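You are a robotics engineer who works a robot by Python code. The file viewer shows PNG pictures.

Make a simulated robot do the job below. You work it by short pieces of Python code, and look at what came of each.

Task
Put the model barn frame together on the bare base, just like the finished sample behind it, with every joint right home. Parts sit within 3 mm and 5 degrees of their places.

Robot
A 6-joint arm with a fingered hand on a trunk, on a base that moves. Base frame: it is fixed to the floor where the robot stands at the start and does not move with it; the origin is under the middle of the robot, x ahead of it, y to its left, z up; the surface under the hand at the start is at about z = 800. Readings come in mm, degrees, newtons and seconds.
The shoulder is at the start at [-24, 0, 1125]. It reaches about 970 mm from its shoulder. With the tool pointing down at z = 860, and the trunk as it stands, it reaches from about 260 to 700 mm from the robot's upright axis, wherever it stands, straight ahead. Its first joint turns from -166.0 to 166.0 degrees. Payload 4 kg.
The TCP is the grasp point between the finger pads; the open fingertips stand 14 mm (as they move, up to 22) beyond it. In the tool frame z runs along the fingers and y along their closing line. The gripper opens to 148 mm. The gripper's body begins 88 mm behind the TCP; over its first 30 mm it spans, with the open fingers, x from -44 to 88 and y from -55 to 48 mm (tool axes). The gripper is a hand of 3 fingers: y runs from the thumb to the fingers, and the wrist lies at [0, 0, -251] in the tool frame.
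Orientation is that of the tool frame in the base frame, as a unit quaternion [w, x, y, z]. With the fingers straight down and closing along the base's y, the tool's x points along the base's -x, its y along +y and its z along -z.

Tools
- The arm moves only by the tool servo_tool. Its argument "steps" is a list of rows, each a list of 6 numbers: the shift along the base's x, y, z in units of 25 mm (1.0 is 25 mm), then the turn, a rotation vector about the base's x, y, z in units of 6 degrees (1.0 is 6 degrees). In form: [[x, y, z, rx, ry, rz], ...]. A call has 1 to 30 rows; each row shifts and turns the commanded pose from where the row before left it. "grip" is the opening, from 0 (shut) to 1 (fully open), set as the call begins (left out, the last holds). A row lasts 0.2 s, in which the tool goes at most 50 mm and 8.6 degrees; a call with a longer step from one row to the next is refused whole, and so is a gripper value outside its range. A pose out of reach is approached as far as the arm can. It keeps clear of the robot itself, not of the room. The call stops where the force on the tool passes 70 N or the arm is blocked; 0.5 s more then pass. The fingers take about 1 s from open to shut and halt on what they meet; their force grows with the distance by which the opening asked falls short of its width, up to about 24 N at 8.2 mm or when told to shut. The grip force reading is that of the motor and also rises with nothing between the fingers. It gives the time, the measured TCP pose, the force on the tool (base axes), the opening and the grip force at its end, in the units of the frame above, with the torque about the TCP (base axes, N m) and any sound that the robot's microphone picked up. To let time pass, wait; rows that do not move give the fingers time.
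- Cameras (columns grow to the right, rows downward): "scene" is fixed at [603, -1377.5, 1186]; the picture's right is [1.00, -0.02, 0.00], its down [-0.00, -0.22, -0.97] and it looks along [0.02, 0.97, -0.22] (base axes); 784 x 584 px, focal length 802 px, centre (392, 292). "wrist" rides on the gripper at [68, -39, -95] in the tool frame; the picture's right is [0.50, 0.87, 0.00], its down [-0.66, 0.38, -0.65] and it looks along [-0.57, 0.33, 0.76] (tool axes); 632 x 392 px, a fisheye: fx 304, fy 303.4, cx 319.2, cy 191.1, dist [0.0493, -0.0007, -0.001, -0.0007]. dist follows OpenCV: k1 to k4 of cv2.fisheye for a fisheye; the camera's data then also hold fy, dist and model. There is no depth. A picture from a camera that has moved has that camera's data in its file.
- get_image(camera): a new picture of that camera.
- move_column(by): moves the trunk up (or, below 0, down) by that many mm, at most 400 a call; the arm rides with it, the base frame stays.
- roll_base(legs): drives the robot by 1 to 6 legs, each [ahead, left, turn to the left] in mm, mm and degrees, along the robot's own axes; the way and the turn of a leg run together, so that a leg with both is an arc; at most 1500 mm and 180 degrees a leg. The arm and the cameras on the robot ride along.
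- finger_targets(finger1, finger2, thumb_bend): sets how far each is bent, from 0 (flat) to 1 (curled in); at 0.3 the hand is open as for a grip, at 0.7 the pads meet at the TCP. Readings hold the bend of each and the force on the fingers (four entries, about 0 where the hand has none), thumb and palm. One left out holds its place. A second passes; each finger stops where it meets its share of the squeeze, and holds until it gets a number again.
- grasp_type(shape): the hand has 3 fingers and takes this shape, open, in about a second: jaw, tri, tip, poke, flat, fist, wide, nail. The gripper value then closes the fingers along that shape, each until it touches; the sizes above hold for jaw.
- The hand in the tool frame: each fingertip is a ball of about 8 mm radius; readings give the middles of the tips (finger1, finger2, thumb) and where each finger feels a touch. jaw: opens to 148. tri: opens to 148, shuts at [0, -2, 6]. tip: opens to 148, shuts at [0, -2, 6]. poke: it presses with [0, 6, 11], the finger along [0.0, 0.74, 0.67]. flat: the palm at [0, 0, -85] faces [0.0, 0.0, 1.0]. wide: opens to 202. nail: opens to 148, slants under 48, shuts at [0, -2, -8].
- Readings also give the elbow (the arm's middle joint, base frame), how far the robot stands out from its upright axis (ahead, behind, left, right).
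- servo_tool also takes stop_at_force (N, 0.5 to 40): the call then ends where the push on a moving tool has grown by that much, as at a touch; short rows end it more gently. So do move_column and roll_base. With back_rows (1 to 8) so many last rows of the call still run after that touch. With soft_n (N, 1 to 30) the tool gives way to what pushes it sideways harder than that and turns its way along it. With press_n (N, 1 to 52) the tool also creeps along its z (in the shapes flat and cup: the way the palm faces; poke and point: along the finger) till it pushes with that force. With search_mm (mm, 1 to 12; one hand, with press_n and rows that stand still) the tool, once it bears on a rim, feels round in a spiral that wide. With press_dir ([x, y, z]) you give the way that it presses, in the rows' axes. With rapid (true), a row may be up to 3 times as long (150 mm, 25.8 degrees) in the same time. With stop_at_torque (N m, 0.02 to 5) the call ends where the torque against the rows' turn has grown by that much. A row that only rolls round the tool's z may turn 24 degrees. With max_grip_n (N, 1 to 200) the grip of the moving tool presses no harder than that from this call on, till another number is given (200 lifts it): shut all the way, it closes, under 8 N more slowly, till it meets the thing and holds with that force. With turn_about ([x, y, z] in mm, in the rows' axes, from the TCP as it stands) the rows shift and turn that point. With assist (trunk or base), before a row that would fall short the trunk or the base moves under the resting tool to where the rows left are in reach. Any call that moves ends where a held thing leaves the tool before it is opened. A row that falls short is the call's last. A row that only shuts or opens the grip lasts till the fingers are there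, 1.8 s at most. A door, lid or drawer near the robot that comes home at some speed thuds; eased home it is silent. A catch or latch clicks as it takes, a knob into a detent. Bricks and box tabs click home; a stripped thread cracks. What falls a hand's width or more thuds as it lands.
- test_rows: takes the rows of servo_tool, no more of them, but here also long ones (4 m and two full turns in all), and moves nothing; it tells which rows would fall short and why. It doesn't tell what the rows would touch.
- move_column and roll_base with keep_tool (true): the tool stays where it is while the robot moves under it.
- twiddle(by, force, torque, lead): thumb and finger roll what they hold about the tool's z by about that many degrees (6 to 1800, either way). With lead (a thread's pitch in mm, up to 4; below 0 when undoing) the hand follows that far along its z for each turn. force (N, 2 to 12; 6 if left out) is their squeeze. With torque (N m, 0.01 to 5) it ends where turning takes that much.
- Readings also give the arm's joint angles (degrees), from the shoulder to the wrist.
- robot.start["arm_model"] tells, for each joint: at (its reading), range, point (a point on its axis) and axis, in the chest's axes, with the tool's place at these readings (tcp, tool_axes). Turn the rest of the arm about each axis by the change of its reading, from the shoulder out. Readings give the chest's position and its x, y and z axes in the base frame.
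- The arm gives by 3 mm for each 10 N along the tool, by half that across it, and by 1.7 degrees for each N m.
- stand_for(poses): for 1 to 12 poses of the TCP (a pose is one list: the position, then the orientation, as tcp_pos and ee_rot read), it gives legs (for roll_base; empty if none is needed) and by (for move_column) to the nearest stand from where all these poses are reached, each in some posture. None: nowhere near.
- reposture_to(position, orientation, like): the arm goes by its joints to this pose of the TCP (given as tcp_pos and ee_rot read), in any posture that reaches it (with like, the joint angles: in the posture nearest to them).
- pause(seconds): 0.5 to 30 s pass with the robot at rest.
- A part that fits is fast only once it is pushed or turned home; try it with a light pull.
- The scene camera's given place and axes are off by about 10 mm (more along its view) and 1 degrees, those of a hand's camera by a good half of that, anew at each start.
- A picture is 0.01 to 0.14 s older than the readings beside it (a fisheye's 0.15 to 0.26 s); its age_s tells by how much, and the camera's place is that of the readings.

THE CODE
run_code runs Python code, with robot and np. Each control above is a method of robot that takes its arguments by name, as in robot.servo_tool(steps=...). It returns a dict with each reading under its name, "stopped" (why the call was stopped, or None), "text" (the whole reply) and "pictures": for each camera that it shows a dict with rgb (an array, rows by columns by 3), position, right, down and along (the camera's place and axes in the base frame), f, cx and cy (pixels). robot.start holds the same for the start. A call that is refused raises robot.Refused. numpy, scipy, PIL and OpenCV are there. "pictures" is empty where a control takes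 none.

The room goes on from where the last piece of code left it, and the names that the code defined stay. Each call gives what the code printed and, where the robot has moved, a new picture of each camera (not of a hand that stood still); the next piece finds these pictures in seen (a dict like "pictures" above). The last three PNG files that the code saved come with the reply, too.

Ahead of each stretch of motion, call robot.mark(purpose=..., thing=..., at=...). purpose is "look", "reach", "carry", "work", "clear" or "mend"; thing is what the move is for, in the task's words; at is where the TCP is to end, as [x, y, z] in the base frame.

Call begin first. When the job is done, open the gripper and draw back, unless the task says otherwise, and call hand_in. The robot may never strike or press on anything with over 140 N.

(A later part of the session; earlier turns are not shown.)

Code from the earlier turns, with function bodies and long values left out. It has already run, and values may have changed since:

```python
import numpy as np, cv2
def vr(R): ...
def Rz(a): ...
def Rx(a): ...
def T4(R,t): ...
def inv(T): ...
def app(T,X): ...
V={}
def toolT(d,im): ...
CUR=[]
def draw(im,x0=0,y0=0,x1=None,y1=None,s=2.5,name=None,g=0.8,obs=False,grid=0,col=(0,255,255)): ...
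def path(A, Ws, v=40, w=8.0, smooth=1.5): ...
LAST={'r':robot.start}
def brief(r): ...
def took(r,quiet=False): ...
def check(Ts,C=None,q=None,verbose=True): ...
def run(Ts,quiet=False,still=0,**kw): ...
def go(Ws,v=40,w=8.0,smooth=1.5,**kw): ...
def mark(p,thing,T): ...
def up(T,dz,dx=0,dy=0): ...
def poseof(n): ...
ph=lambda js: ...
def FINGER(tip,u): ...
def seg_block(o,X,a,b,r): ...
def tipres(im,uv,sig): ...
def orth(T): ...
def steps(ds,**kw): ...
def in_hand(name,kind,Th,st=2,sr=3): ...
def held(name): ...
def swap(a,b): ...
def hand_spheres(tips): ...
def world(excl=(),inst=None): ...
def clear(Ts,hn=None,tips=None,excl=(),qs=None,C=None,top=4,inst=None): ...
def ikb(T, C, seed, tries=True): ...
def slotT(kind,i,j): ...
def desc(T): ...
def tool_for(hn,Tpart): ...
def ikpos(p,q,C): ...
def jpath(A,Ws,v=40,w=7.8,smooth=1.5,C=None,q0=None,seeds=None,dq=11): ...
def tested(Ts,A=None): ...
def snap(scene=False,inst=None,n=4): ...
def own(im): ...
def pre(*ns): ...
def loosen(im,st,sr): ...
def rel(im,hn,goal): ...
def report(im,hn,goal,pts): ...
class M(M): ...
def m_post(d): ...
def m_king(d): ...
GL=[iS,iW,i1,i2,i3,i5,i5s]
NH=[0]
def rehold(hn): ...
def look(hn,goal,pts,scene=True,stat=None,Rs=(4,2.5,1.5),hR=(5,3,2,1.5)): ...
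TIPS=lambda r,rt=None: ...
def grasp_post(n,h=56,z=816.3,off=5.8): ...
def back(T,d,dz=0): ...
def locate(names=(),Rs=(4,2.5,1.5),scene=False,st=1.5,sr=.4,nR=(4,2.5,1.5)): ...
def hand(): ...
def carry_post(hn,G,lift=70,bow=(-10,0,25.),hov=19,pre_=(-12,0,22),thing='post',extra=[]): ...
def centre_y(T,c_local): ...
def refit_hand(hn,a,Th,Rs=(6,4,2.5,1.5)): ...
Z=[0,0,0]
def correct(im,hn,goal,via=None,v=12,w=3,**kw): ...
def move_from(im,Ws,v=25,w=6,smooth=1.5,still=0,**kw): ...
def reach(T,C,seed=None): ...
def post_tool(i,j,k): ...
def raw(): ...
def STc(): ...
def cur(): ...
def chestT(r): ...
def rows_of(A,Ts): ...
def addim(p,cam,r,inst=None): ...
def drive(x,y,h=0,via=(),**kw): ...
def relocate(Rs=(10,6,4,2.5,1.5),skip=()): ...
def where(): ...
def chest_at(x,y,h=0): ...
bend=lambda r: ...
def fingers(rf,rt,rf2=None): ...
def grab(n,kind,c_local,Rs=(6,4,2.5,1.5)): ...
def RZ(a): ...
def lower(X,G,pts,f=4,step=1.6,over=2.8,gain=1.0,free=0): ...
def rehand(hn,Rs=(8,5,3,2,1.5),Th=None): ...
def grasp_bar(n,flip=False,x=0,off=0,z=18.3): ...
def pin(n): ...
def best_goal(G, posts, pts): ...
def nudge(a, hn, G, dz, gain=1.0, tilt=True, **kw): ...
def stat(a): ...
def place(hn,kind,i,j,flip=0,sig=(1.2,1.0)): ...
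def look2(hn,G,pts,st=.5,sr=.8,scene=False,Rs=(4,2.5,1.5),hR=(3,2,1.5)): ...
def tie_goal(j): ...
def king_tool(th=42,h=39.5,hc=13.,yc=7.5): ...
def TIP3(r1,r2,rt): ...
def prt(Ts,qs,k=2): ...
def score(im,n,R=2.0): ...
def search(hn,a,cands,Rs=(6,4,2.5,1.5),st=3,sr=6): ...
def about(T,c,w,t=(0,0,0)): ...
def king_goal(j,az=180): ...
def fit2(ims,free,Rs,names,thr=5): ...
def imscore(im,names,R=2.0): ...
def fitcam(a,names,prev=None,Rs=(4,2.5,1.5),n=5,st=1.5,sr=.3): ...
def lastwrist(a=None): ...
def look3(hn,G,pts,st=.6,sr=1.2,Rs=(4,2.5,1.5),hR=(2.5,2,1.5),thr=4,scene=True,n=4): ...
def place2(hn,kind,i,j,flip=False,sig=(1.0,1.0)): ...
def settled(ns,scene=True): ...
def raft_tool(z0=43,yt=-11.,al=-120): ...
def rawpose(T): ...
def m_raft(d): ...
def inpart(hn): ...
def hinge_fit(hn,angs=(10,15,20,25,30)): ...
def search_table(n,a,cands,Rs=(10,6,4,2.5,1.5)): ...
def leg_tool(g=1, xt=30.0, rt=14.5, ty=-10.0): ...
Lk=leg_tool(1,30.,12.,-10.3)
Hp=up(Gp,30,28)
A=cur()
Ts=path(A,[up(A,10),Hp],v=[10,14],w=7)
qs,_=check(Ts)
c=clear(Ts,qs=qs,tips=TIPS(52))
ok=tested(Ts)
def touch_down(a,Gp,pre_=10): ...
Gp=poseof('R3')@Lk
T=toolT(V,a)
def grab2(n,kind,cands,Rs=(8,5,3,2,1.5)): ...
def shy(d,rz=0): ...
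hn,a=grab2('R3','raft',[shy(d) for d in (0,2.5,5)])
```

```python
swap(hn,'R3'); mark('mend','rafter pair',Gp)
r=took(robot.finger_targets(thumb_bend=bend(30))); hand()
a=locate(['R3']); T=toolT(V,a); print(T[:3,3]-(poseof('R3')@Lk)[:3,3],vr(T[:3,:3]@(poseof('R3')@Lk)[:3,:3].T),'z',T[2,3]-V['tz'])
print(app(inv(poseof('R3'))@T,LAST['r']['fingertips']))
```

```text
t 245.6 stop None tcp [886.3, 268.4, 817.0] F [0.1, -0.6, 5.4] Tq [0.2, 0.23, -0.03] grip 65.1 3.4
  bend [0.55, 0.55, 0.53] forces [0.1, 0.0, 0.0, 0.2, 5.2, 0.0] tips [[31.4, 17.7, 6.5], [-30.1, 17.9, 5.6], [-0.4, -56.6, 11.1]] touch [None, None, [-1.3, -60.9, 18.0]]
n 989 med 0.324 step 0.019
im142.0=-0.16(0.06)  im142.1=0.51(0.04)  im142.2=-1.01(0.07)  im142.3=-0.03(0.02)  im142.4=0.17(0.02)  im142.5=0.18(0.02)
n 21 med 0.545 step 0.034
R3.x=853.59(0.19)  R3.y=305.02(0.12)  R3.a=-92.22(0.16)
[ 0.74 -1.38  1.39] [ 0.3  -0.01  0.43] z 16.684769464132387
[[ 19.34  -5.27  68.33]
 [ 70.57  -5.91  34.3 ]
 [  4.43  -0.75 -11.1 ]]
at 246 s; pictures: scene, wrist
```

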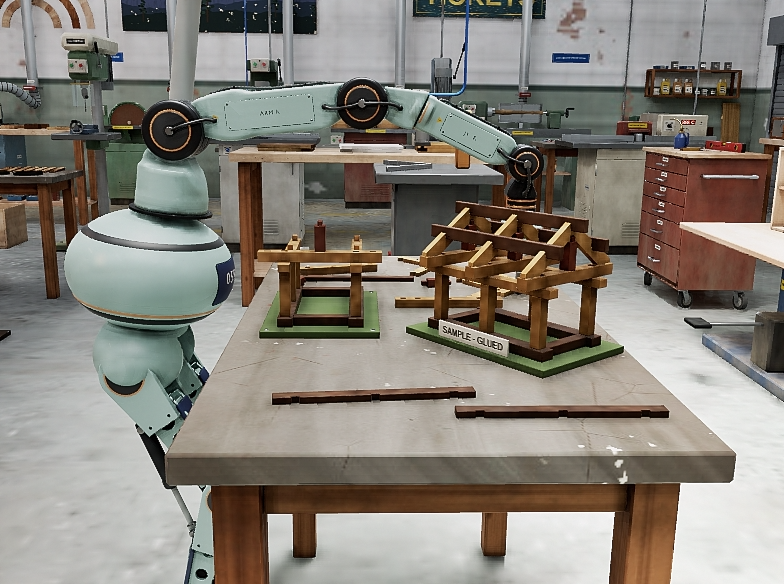

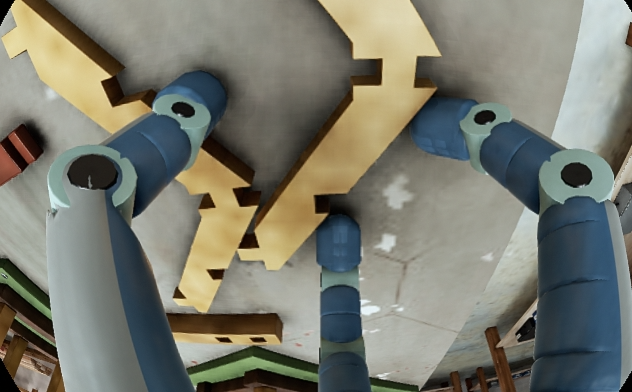

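```python
T=cur(); d=T[:3,1]*2.0
r=steps([[d[0]/2,d[1]/2,4],[d[0]/2,d[1]/2,4],Z]); hand()
r=took(robot.finger_targets(thumb_bend=bend(23))); hand()
a=locate([]); search_table('R3',a,[(V['R3.x']+dx,V['R3.y']+dy,V['R3.a']+da) for dx,dy,da in((0,0,0),(-2,2,0),(-2,2,1.5),(-2,2,-1.5))]); T=toolT(V,a)
print('z',T[2,3]-V['tz'],app(inv(poseof('R3'))@T,LAST['r']['fingertips'])); draw(a,name='a.png',s=2);
```

```text
t 246.5 stop None tcp [889.3, 266.7, 822.2] F [0.2, -0.8, -0.2] Tq [-0.03, 0.04, 0.01] grip 66.5 0.1
  bend [0.55, 0.55, 0.53] forces [0.0, 0.0, 0.0, 0.0, 0.0, 0.1] tips [[31.4, 17.7, 6.5], [-30.1, 17.9, 5.6], [0.2, -58.0, 11.3]] touch None
t 247.4 stop None tcp [889.2, 266.7, 821.9] F [-0.5, -0.3, 0.4] Tq [0.01, 0.0, 0.0] grip 37.9 0.0
  bend [0.55, 0.55, 0.61] forces [0.0, 0.1, 0.0, 0.0, 0.1, 0.1] tips [[31.4, 17.7, 6.5], [-30.1, 17.9, 5.6], [-0.2, -25.2, 5.5]] touch None
n 1014 med 0.248 step 0.012
im143.0=-0.43(0.06)  im143.1=0.35(0.06)  im143.2=-1.65(0.07)  im143.3=0.06(0.02)  im143.4=0.18(0.02)  im143.5=0.27(0.02)
[257, 257, 257, 257]
n 364 med 0.206 step 0.002
R3.x=850.13(0.03)  R3.y=306.71(0.04)  R3.a=-92.93(0.04)
z 22.922400181077137 [[ 21.36 -11.55  73.83]
 [ 72.95 -12.22  40.34]
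 [ 24.34 -12.42  20.62]]
at 247 s; pictures: scene, wrist, a.png
```

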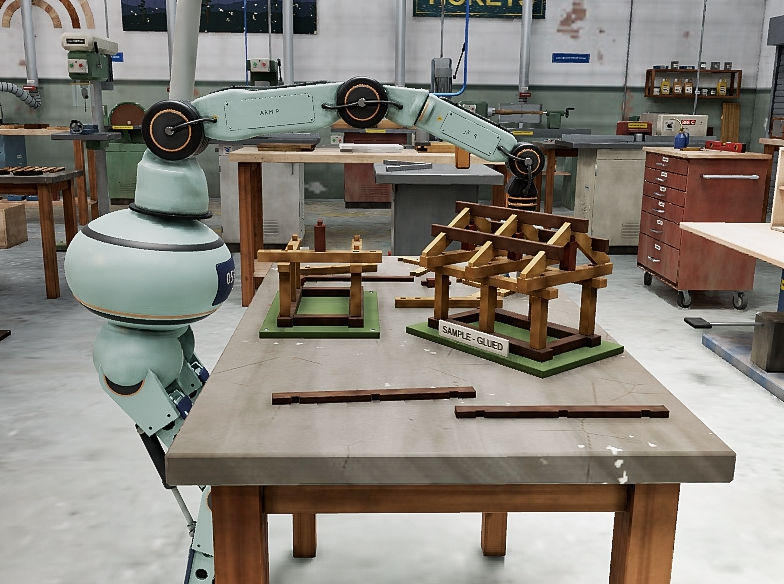

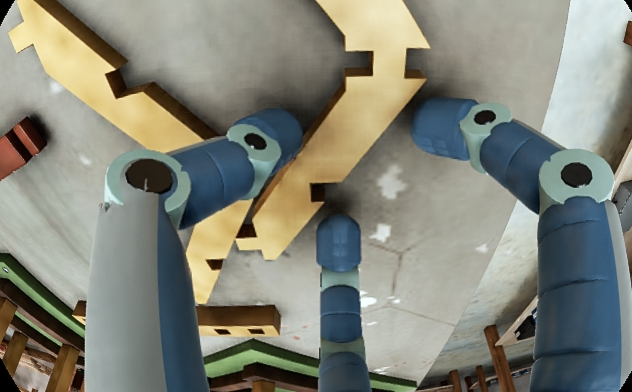

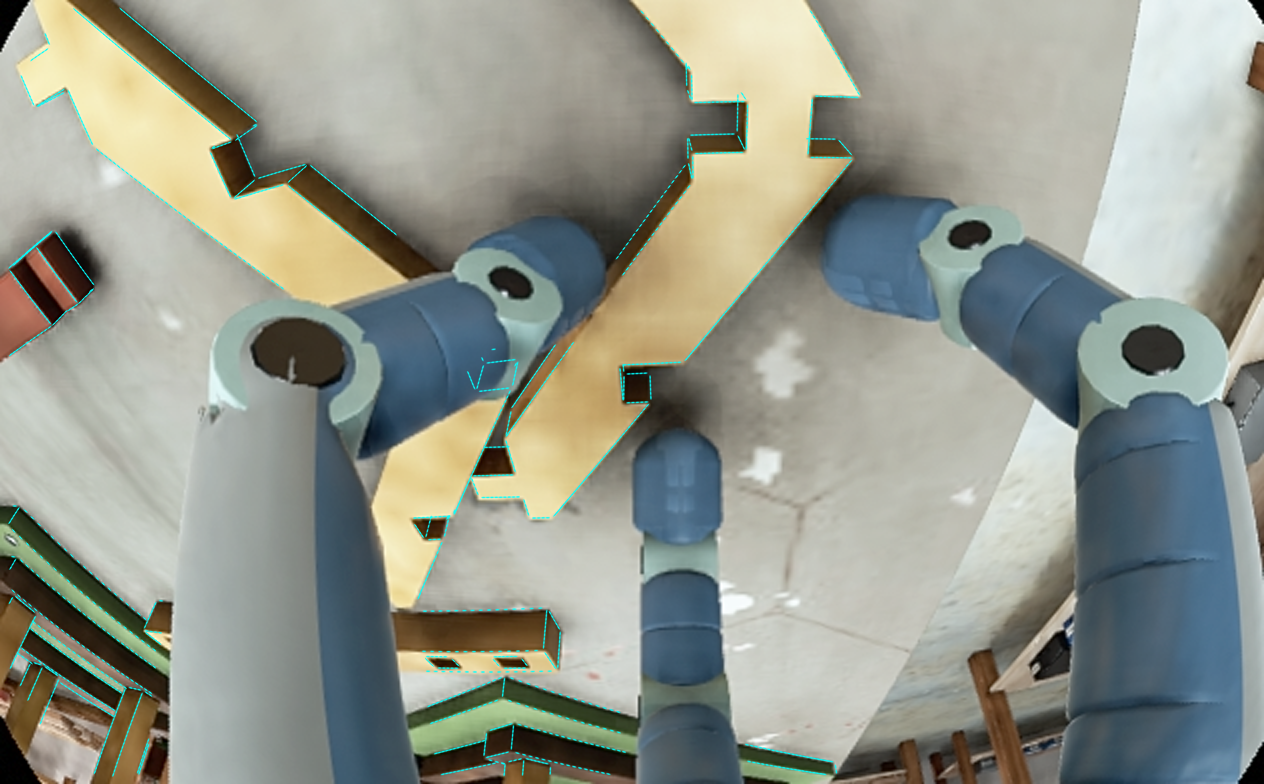

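```python
Lk=leg_tool(1,30.,16.5,-10.3); Gp=poseof('R3')@Lk; mark('reach','rafter pair',Gp)
Tt=toolT(V,a); Ts=path(Tt,[up(Gp,4.5),up(Gp,2.5)],v=[4,3],smooth=1)+[up(Gp,z) for z in (1.5,.6,-.2,-1,-1.8)]
r=took(robot.servo_tool(steps=rows_of(Tt,Ts),stop_at_force=2.0)); a=locate(['R3']); T=toolT(V,a); print(T[:3,3]-Gp[:3,3],vr(T[:3,:3]@Gp[:3,:3].T),'z',T[2,3]-V['tz'],app(inv(poseof('R3'))@T,LAST['r']['fingertips']))
r=took(robot.finger_targets(thumb_bend=bend(7))); hand()
hn,a=grab2('R3','raft',[shy(d,rz) for d in (3,5.5,8) for rz in (0,2,-2)]); draw(a,name='a.png',s=2);
```

```text
t 249.4 stop stopped in row 8: the force on the tool changed by as much as was asked; the commanded pose now lies on the row's line, as far along as the tool got tcp [886.9, 268.5, 815.4] F [-0.5, -0.2, -0.8] Tq [-0.02, -0.03, 0.0] grip 37.8 0.6
n 910 med 0.287 step 0.015
im144.0=-1.27(0.07)  im144.1=-0.45(0.06)  im144.2=-0.71(0.08)  im144.3=0.11(0.02)  im144.4=0.18(0.02)  im144.5=0.21(0.02)
n 372 med 0.178 step 0.0
R3.x=849.68(0.03)  R3.y=306.66(0.03)  R3.a=-92.87(0.03)
[-0.18 -0.14 -0.09] [ 0.12 -0.16 -0.2 ] z 15.206673205854486 [[21.05 -3.83 71.7 ]
 [74.03 -5.22 35.44]
 [22.82 -4.68 18.44]]
t 250.9 stop None tcp [887.9, 267.0, 819.5] F [3.3, -1.8, 8.1] Tq [-0.14, -0.11, 0.02] grip 28.9 17.2
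  bend [0.54, 0.54, 0.68] forces [9.1, 10.6, 0.0, 0.0, 15.0, 0.1] tips [[30.6, 20.6, 6.0], [-30.8, 22.8, 5.2], [-0.5, -10.2, 5.1]] touch [[30.8, 17.7, 9.2], [-30.7, 17.0, 8.6], [-0.1, -5.3, 6.5]]
n 914 med 0.191 step 0.01
  cam scores [624, 616] [ 0.37 -1.9   0.38  0.01  0.08  0.01]
  scores [224, 223, 221, 221, 221, 70, 49, 30, 29]
n 347 med 0.205 step 0.003
  shifted [  5.25 -11.57   6.43] rot [-9.73 -0.85  6.05] z 17.969089857196764
  tips in part [[18.7, -9.0, 66.7], [70.2, -9.6, 33.2], [26.8, -3.1, 24.1]] touch [[17.2, -5.3, 65.1], [67.2, -5.0, 29.2], [29.3, -2.8, 28.5]]
at 251 s; pictures: scene, wrist, a.png
```

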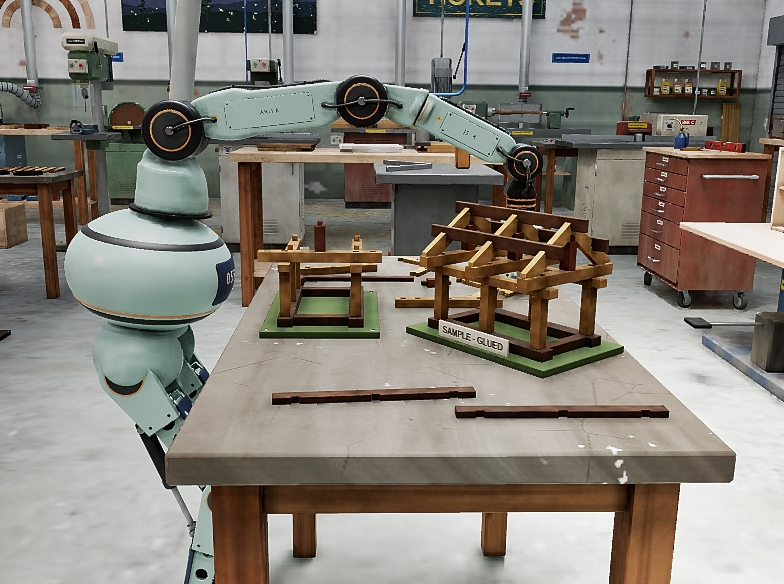

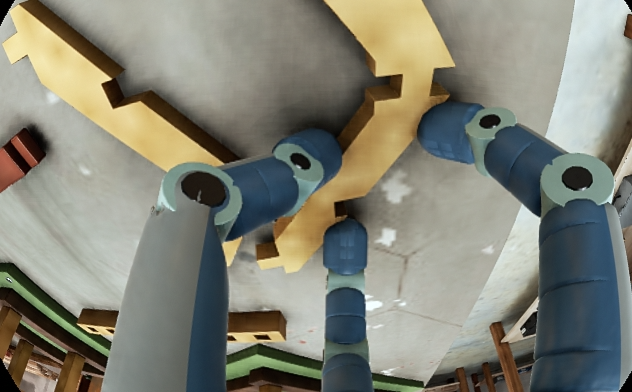

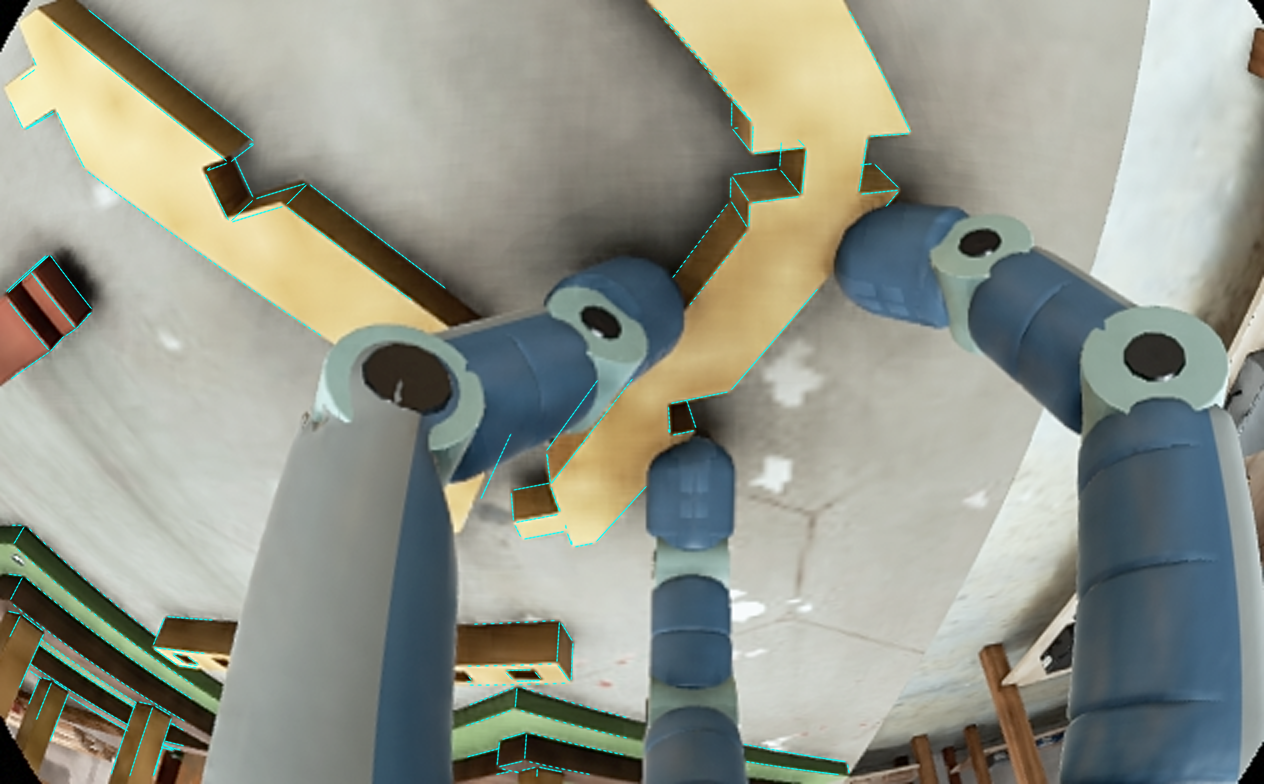

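```python
mark('mend','rafter pair',Gp)
r=took(robot.finger_targets(thumb_bend=bend(18.5))); hand()
swap(hn,'R3'); pv=lastwrist(); a=snap(); fitcam(a,[m for m in CUR if m not in('R3','R2')],pv,n=3)
search_table('R2',a,[(V['R2.x'],V['R2.y'],V['R2.a'])],Rs=(4,2.5,1.5))
search_table('R3',a,[(V['R3.x']+dx,V['R3.y']+dy,V['R3.a']+da) for dx,dy,da in((3,-2,0),(6,-4,0),(6,-4,2),(6,-4,-2),(3,-2,2))]); T=toolT(V,a)
print('z',T[2,3]-V['tz'],T[:3,2],app(inv(poseof('R3'))@T,LAST['r']['fingertips'])); draw(a,name='a.png',s=2);
```

```text
t 252.0 stop None tcp [886.1, 268.3, 816.5] F [-0.6, 0.2, 0.4] Tq [0.05, -0.05, 0.01] grip 31.5 1.9
  bend [0.56, 0.56, 0.61] forces [1.2, 1.0, 0.0, 0.1, 1.7, 0.0] tips [[30.1, 15.9, 6.4], [-29.9, 16.8, 5.6], [0.4, -18.8, 1.4]] touch [[29.3, 13.7, 9.0], [-30.6, 9.7, 5.7], [-0.2, -12.2, 3.5]]
n 531 med 0.138 step 0.0
  cam scores [424, 424, 424] [-0.79 -1.48 -0.22 -0.04  0.01  0.02]
[79]
n 162 med 0.389 step 0.014
R2.x=778.61(0.13)  R2.y=254.79(0.09)  R2.a=-89.25(0.12)
[40, 25, 12, 7, 4]
n 61 med 0.158 step 0.007
R3.x=852.19(0.16)  R3.y=305.85(0.13)  R3.a=-91.16(0.12)
z 14.570964254865203 [ 0. -0. -1.] [[21.51 -3.18 64.44]
 [70.69 -4.02 30.06]
 [25.28 -8.14 18.92]]
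at 252 s; pictures: scene, wrist, a.png
```

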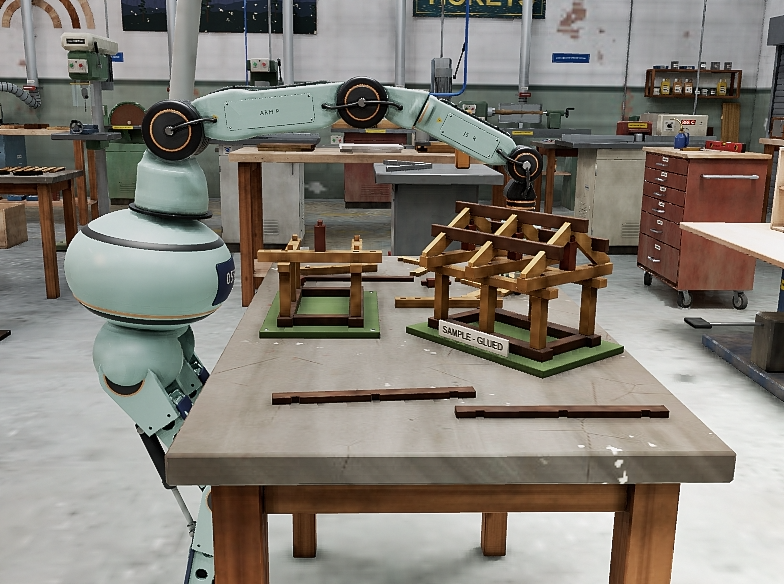

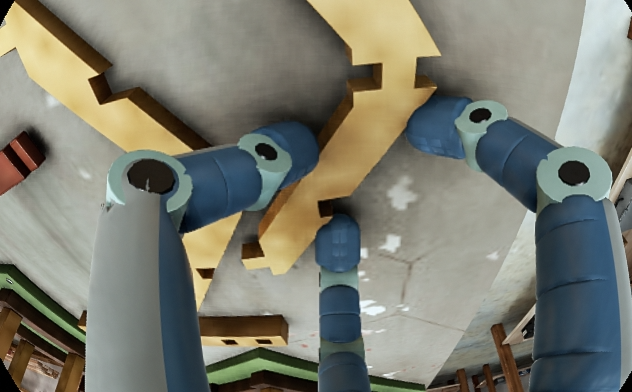

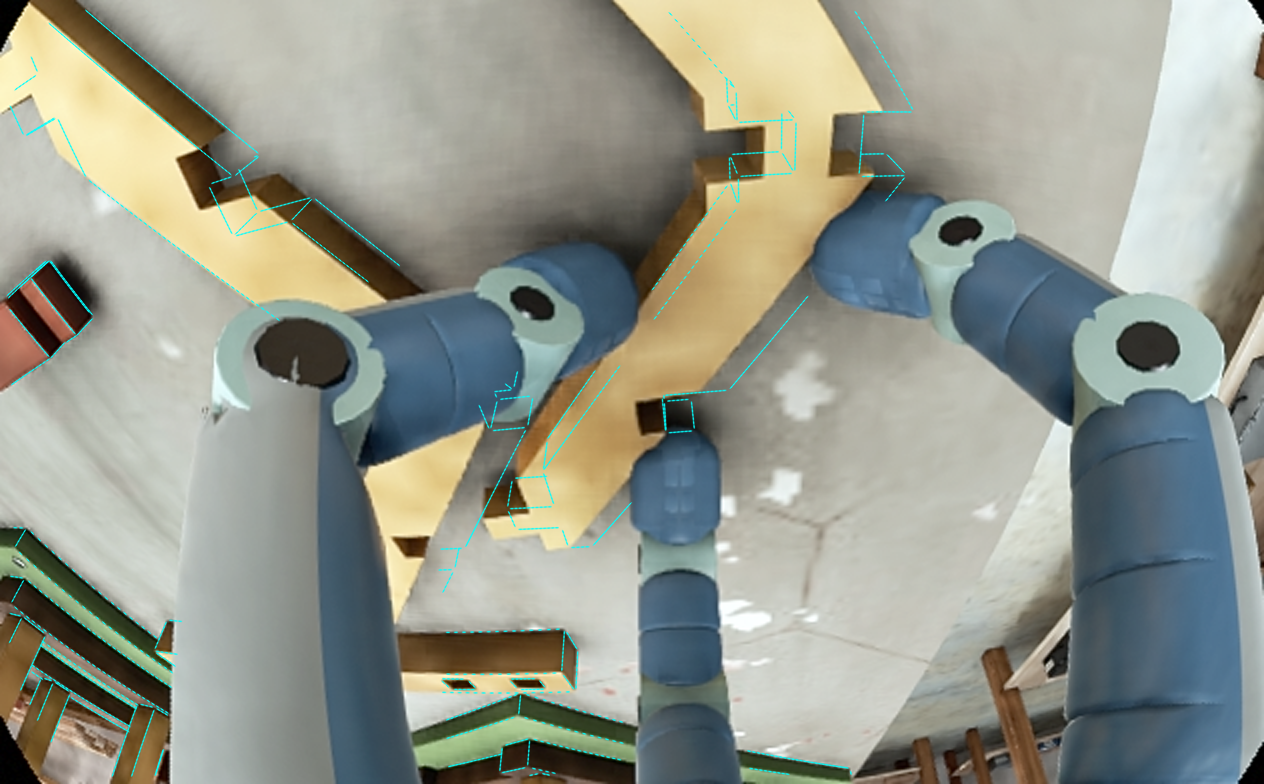

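```python
search_table('R2',a,[(780+dx,255+dy,-88.1+da) for dx,dy,da in((-4,0,0),(-8,0,0),(-4,3,0),(-6,-3,0),(-6,0,2),(-6,0,-2),(-8,4,-2),(-8,4,2))],Rs=(12,8,5,3,1.5))
Hprev=held(hn).copy(); NH[0]+=1; hn='R3h%d_'%NH[0]; in_hand(hn,'raft',Hprev); swap('R3',hn); a['inst']=list(CUR); a['obs'].pop('R3',None)
H=search(hn,a,[T4(Rx(rx),[0,d,dz])@Hprev for d in(-4,-6,-8) for rx,dz in((0,-2),(0,-4),(4,-3),(-4,-3))],Rs=(10,6,4,2.5,1.5)); inpart(hn)
print(app(toolT(V,a)@H,[[88,5,-12],[-88,5,-12],[0,5,72],[102,5,6],[30,5,29],[42,5,47]])); print(H); draw(a,name='a.png',s=2);
```

```text
[248, 248, 71, 30, 30, 26, 25, 25]
n 304 med 0.137 step 0.0
R2.x=772.66(0.06)  R2.y=261.94(0.04)  R2.a=-90.30(0.06)
  scores [276, 276, 276, 276, 276, 275, 275, 269, 269, 268, 62, 58]
n 375 med 0.164 step 0.002
  tips in part [[21.8, -4.5, 70.1], [71.0, -5.0, 35.8], [25.6, -4.5, 24.3]] touch [[21.3, -1.7, 68.1], [67.5, -3.9, 29.7], [30.0, -3.3, 29.5]]
[[831.7  219.38 802.52]
 [836.74 394.84 815.39]
 [917.63 305.43 799.18]
 [849.17 205.06 799.41]
 [874.08 276.38 801.99]
 [891.61 264.06 799.02]]
[[ -0.81  -0.01   0.58   7.04]
 [  0.58  -0.14   0.81 -53.7 ]
 [  0.07   0.99   0.12   1.06]
 [  0.     0.     0.     1.  ]]
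at 252 s; pictures: a.png
```

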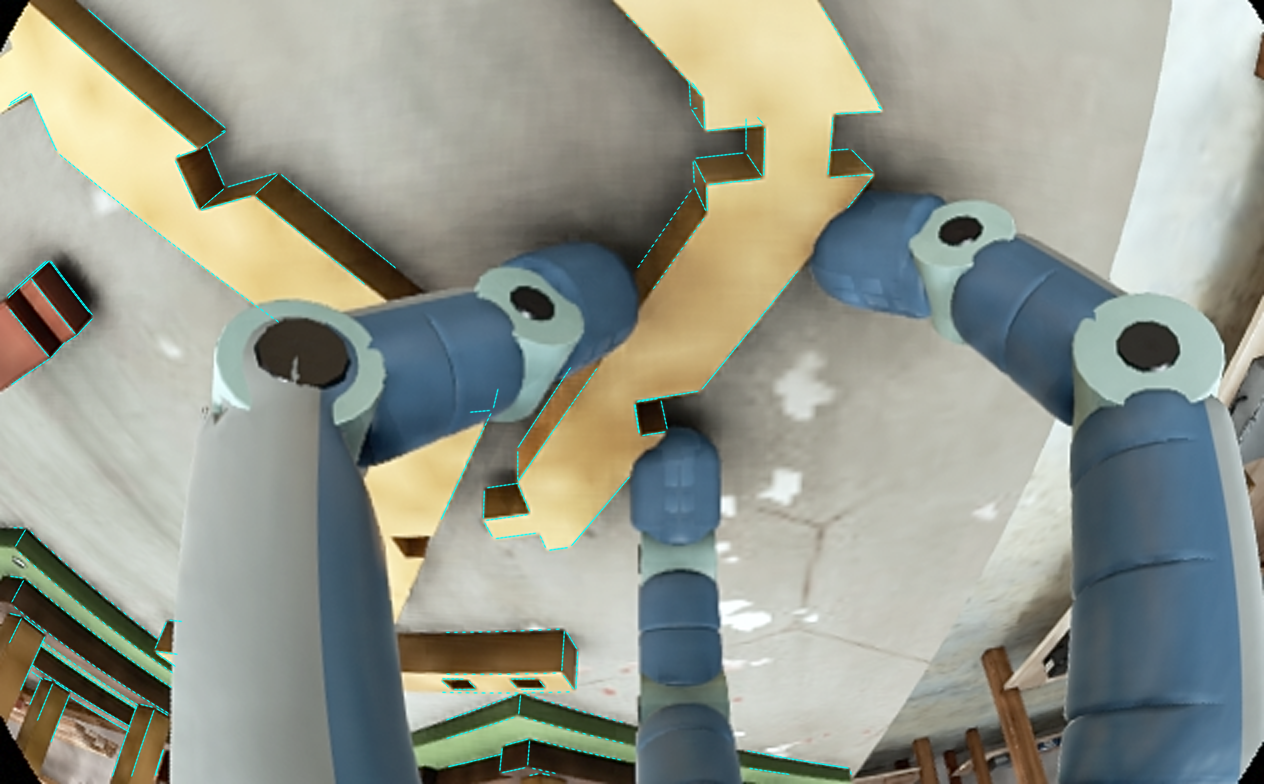

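```python
r=took(robot.finger_targets(thumb_bend=bend(13.5))); hand()
Hprev=held(hn).copy(); hn=rehold(hn); pv=lastwrist(); a=snap(); fitcam(a,[m for m in CUR if m!=hn],pv,n=2)
H=search(hn,a,[about(Hprev,[42,0,47],np.array([.83,0,-.56])*w,np.array([.56,0,.83])*d) for d in(0,2.5) for w in(0,4,8,-4)],Rs=(8,5,3,2,1.5)); inpart(hn)
print('z',toolT(V,a)[2,3]-V['tz'],app(toolT(V,a)@H,[[88,5,-12],[-88,5,-12],[0,5,72],[102,5,6],[30,5,29],[42,5,47]])); print(H); draw(a,name='a.png',s=2);
```

```text
t 253.3 stop None tcp [885.7, 268.0, 815.1] F [1.1, -0.6, 2.2] Tq [0.08, 0.0, -0.02] grip 31.5 6.1
  bend [0.54, 0.55, 0.67] forces [3.1, 2.4, 0.0, 0.0, 7.1, 0.1] tips [[32.6, 18.8, 6.2], [-30.7, 18.3, 5.6], [0.5, -14.2, 7.0]] touch [[32.0, 12.7, 6.1], [-30.8, 13.1, 6.2], [0.3, -10.7, 8.7]]
n 856 med 0.123 step 0.0
  cam scores [687, 687] [-0.39 -1.26 -1.75 -0.05 -0.03 -0.03]
  scores [247, 247, 247, 246, 246, 246, 246, 38]
n 329 med 0.15 step 0.007
  tips in part [[17.3, -4.6, 70.1], [69.9, -5.2, 34.9], [26.0, -3.7, 24.9]] touch [[14.5, -4.7, 64.6], [67.2, -4.5, 30.5], [28.1, -2.0, 27.7]]
z 15.609449587907307 [[833.87 217.77 799.05]
 [845.25 393.41 798.78]
 [923.38 300.16 798.87]
 [850.93 202.64 799.06]
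 [878.53 273.   798.94]
 [895.72 259.86 798.95]]
[[ -0.84  -0.     0.55   8.59]
 [  0.55  -0.     0.84 -49.27]
 [ -0.     1.     0.    10.72]
 [  0.     0.     0.     1.  ]]
at 253 s; pictures: scene, wrist, a.png
```

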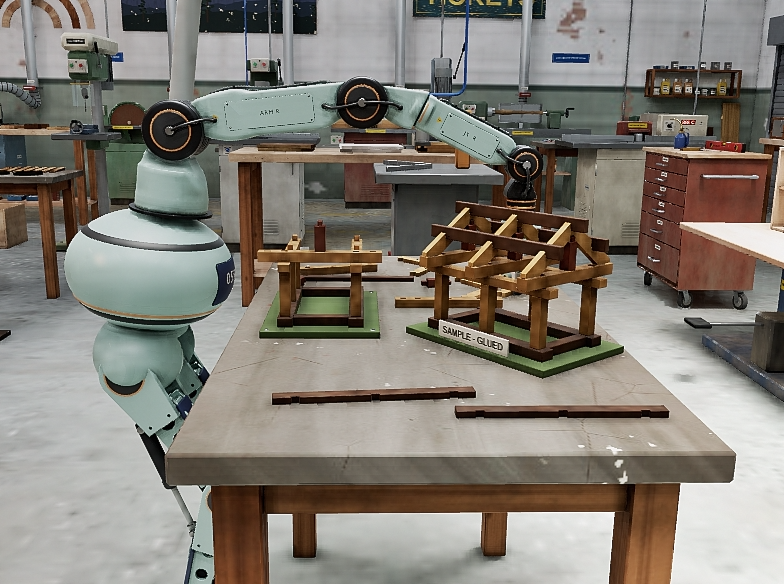

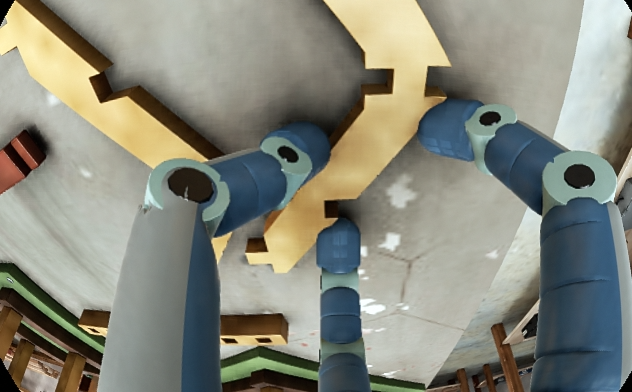

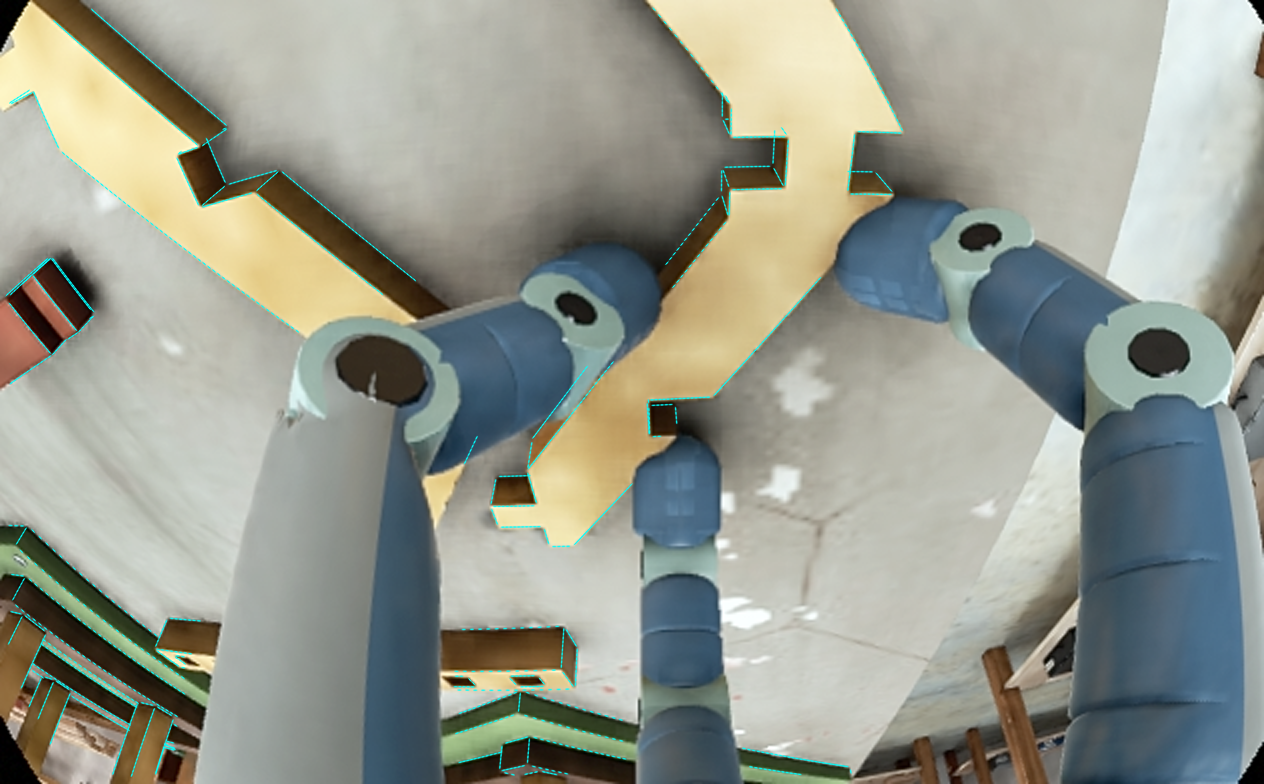

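```python
raftP=np.array([[-88,0,-12.],[88,0,-12],[0,0,44]])
def raft_goal(j): return poseof(f'Btie0{j}')@T4(Rz(180),[0,0,V['tie_h']])
G=raft_goal(-1); mark('carry','rafter pair',up(tool_for(hn,G),20))
r=go([up(cur(),16)],v=6,still=2); hand()
def recheck(hn,ws=(0,4,8,-4)):
    Hprev=held(hn).copy(); hn=rehold(hn); pv=lastwrist(); a=snap(); fitcam(a,[m for m in CUR if m!=hn],pv,n=2)
    H=search(hn,a,[about(Hprev,[42,0,47],np.array([.83,0,-.56])*w) for w in ws],Rs=(8,5,3,2,1.5)); inpart(hn); print('  moved',desc(inv(Hprev)@H)); return hn,a
hn,a=recheck(hn); print(app(toolT(V,a)@held(hn),[[88,5,-12],[-88,5,-12],[0,5,72]])); draw(a,name='a.png',s=2);
```

```text
t 254.8 stop None tcp [885.4, 266.7, 831.1] F [0.1, -0.5, -1.0] Tq [-0.03, 0.0, -0.02] grip 30.1 6.2
  bend [0.56, 0.56, 0.67] forces [3.4, 3.1, 0.0, 0.1, 6.6, 0.1] tips [[30.5, 15.1, 6.4], [-28.7, 15.8, 5.9], [0.1, -17.9, 8.5]] touch [[31.0, 9.0, 5.2], [-28.9, 10.5, 6.8], [-0.2, -11.9, 7.9]]
n 1071 med 0.123 step 0.0
  cam scores [862, 862] [ 0.06 -1.34 -1.12  0.01  0.06 -0.01]
  scores [258, 74, 73, 67]
n 366 med 0.168 step 0.005
  tips in part [[20.0, -3.7, 69.1], [68.7, -5.1, 35.6], [25.7, -5.0, 24.6]] touch [[16.1, -5.4, 64.6], [65.8, -4.7, 31.1], [29.4, -5.0, 29.4]]
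  moved [-0.3   5.62 -3.4 ] rot [ 4.67 -1.96 -2.03]
[[833.84 217.47 810.77]
 [839.41 393.26 804.08]
 [920.32 302.97 814.13]]
at 255 s; pictures: scene, wrist, a.png
```

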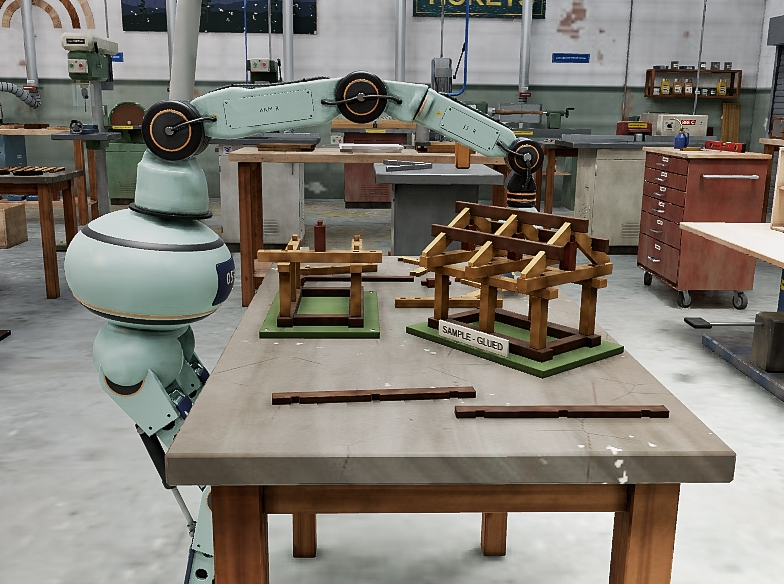

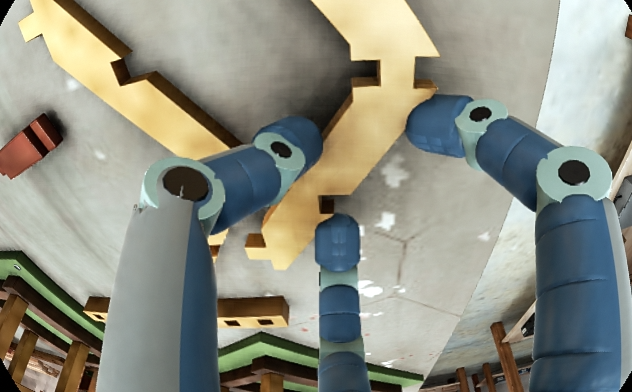

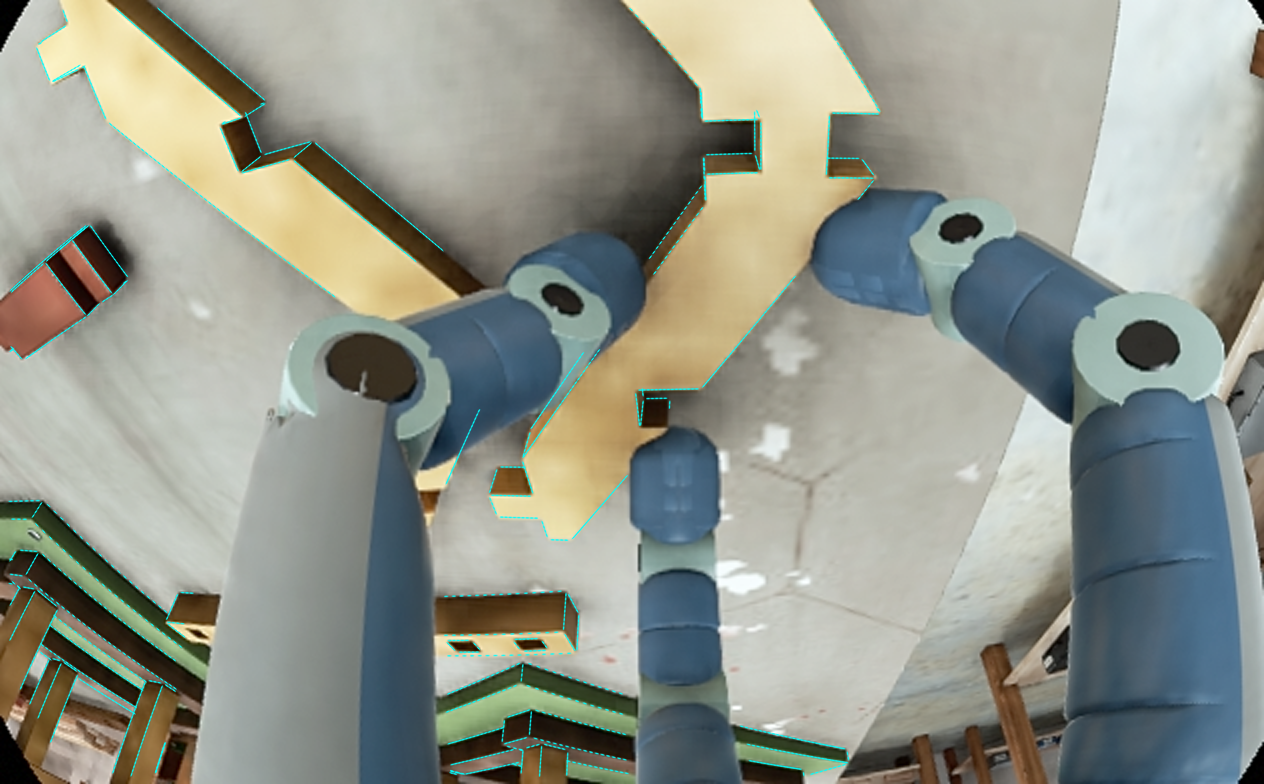

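```python
r=took(robot.pause(seconds=4)); hand(); hn,a=recheck(hn,(0,3)); print(app(toolT(V,a)@held(hn),[[88,5,-12],[-88,5,-12],[0,5,72]]))
```

```text
t 258.8 stop None tcp [885.4, 266.7, 831.0] F [-0.2, -0.3, -1.4] Tq [-0.01, -0.01, -0.03] grip 30.1 6.1
  bend [0.56, 0.56, 0.67] forces [3.3, 3.1, 0.0, 0.0, 6.6, 0.1] tips [[30.5, 15.1, 6.4], [-28.7, 15.8, 5.9], [0.1, -17.9, 8.5]] touch [[30.6, 8.6, 5.7], [-28.9, 9.9, 7.8], [0.2, -12.3, 8.6]]
n 1074 med 0.124 step 0.0
  cam scores [859, 859] [ 0.12 -1.23 -1.42  0.    0.07 -0.01]
  scores [260, 258]
n 362 med 0.157 step 0.006
  tips in part [[20.0, -3.7, 69.1], [68.7, -5.1, 35.6], [25.7, -4.9, 24.6]] touch [[16.2, -5.0, 64.0], [65.4, -3.7, 30.5], [28.8, -4.3, 29.2]]
  moved [-0.   -0.02 -0.  ] rot [-0.   -0.    0.01]
[[833.97 217.46 810.91]
 [839.52 393.25 804.26]
 [920.44 302.96 814.3 ]]
at 259 s; pictures: scene, wrist
```

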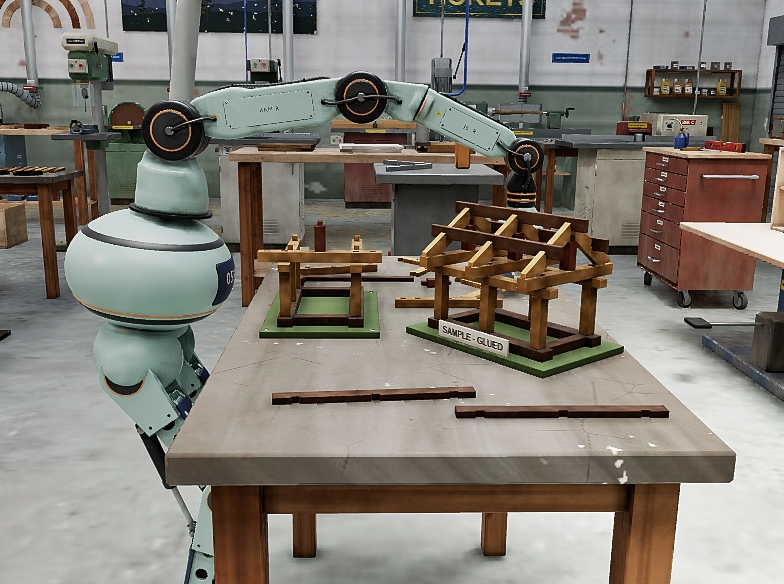

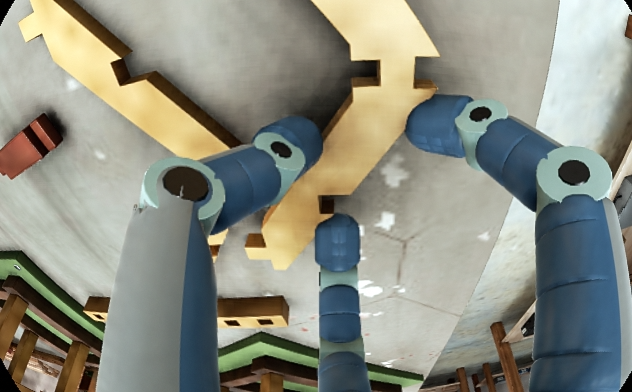

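```python
C=chestT(LAST['r']); Tg=tool_for(hn,G); A=cur(); Hv=up(Tg,22); print(desc(Tg),Tg[:3,2]); clear([Tg],top=6)
for sd in reach(Hv,C):
    print(sd)
    Ts,qs=jpath(A,[up(A,70,-25,0),np.array([20,40,70.]),up(Hv,25,12,40),Hv],v=[22,0,38,12],w=6.5,seeds={2:sd,3:sd}); c=clear(Ts[1:],hn,qs=qs[1:],top=5); ok=tested(Ts); prt(Ts,qs,3)
```

```text
[461.07 -47.15 979.39] rot [ 92.41 -26.16  29.7 ] [ 0.07 -0.99 -0.08]
  clear: Bking0-1-th2 3.3 @0, Btie0-1-th1 7.1 @0, Bpost-11-wr 21.4 @0, Bplate-10-wr 22.5 @0, Bpost-10-palm 25.1 @0, Bpost-1-1-th2 33.3 @0
[14, 36, 0, 146, 72, -87, 45]
  rows 32 min [  0.   1.   0.  44.  -0. -87.  37.] max [ 14.  64.   0. 151.  80.  64.  45.] end [ 14.  36.   0. 146.  72. -87.  45.]
  clear: Bking0-1-th2 3.3 @30, Btie0-1-held 10.0 @30, Bking0-1-held 14.1 @30, Bpost1-1-held 25.0 @30, Bpost-1-1-held 25.5 @30
  test: would fall short: row 18, 19, 20, 21, 22, 23, 24, 25, 26, 27, 28, 29, 30 (row 18: joint 3 at its end (1 is at the shoulder); short by 7.0 mm and 1.0 degrees; another posture of the arm reaches the last pose; with assist the robot looks for a place from which the rows are in reach)
[[ 884  267  836    0    0 -100    0   64    0   44    0   64   37]
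 [ 862  267  895    0    0 -100    0   54    0   55    0   63   37]
 [ 819  249  948   18   10  -98    5   36    0   83   11   44   38]
 [ 773  225  988   40    8  -91    8   21    0  106   22   24   38]
 [ 724  195 1017   58   -7  -81    9   10    0  124   32    3   38]
 [ 669  157 1038   66  -30  -69    7    3    0  138   44  -18   39]
 [ 608  110 1047   60  -57  -55    3    1    0  148   56  -40   39]
 [ 550   61 1044   43  -81  -40    1    8    0  151   67  -60   40]
 [ 502   19 1035   21  -95  -23    2   20    0  150   76  -76   40]
 [ 470  -16 1021    7  -99   -8    7   32    0  147   79  -86   41]
 [ 462  -44 1004    7  -99   -8   13   36    0  146   73  -87   45]]
[14, 36, 0, 146, -108, 87, -135]
  rows 53 min [ -10.   25.    0.   44. -108.   64. -139.] max [ 14.  64.   0. 147.  -0.  87.  37.] end [  14.   36.    0.  146. -108.   87. -135.]
  clear: Bking0-1-th2 3.3 @51, Btie0-1-held 10.0 @51, Bking0-1-held 14.1 @51, Bpost1-1-held 25.0 @51, Bpost-1-1-held 25.5 @51
  test: every row is in reach
[[ 884  267  836    0    0 -100    0   64    0   44    0   64   37]
 [ 863  267  894    0   -1 -100    0   54    0   55    0   64   37]
 [ 840  258  926   -3  -11  -99   -1   49    0   61   -7   65   25]
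 [ 815  247  952   -5  -23  -97   -3   44    0   66  -14   67   12]
 [ 791  235  974   -7  -34  -94   -5   40    0   72  -22   68   -1]
 [ 765  220  994   -9  -46  -89   -6   37    0   78  -29   70  -14]
 [ 739  205 1010  -10  -56  -82   -8   33    0   84  -36   72  -27]
 [ 713  188 1023  -10  -66  -74   -9   31    0   90  -43   73  -40]
 [ 686  169 1033  -10  -75  -65  -10   28    0   97  -50   75  -52]
 [ 660  150 1040   -9  -83  -55  -10   27    0  104  -57   76  -64]
 [ 634  130 1045   -7  -89  -46  -10   26    0  111  -63   77  -75]
 [ 607  109 1047   -4  -93  -36  -10   25    0  118  -69   79  -86]
 [ 580   87 1047   -1  -96  -27   -9   25    0  125  -76   80  -97]
 [ 553   64 1044    2  -98  -19   -7   25    0  132  -82   82 -108]
 [ 525   40 1040    5  -99  -13   -3   27    0  138  -88   83 -120]
 [ 495   13 1033    6  -99   -9    1   29    0  144  -95   84 -131]
 [ 471  -15 1021    7  -99   -8    7   32    0  147 -101   86 -139]
 [ 462  -44 1004    7  -99   -8   13   36    0  146 -107   87 -135]]
at 259 s; pictures: scene, wrist
```

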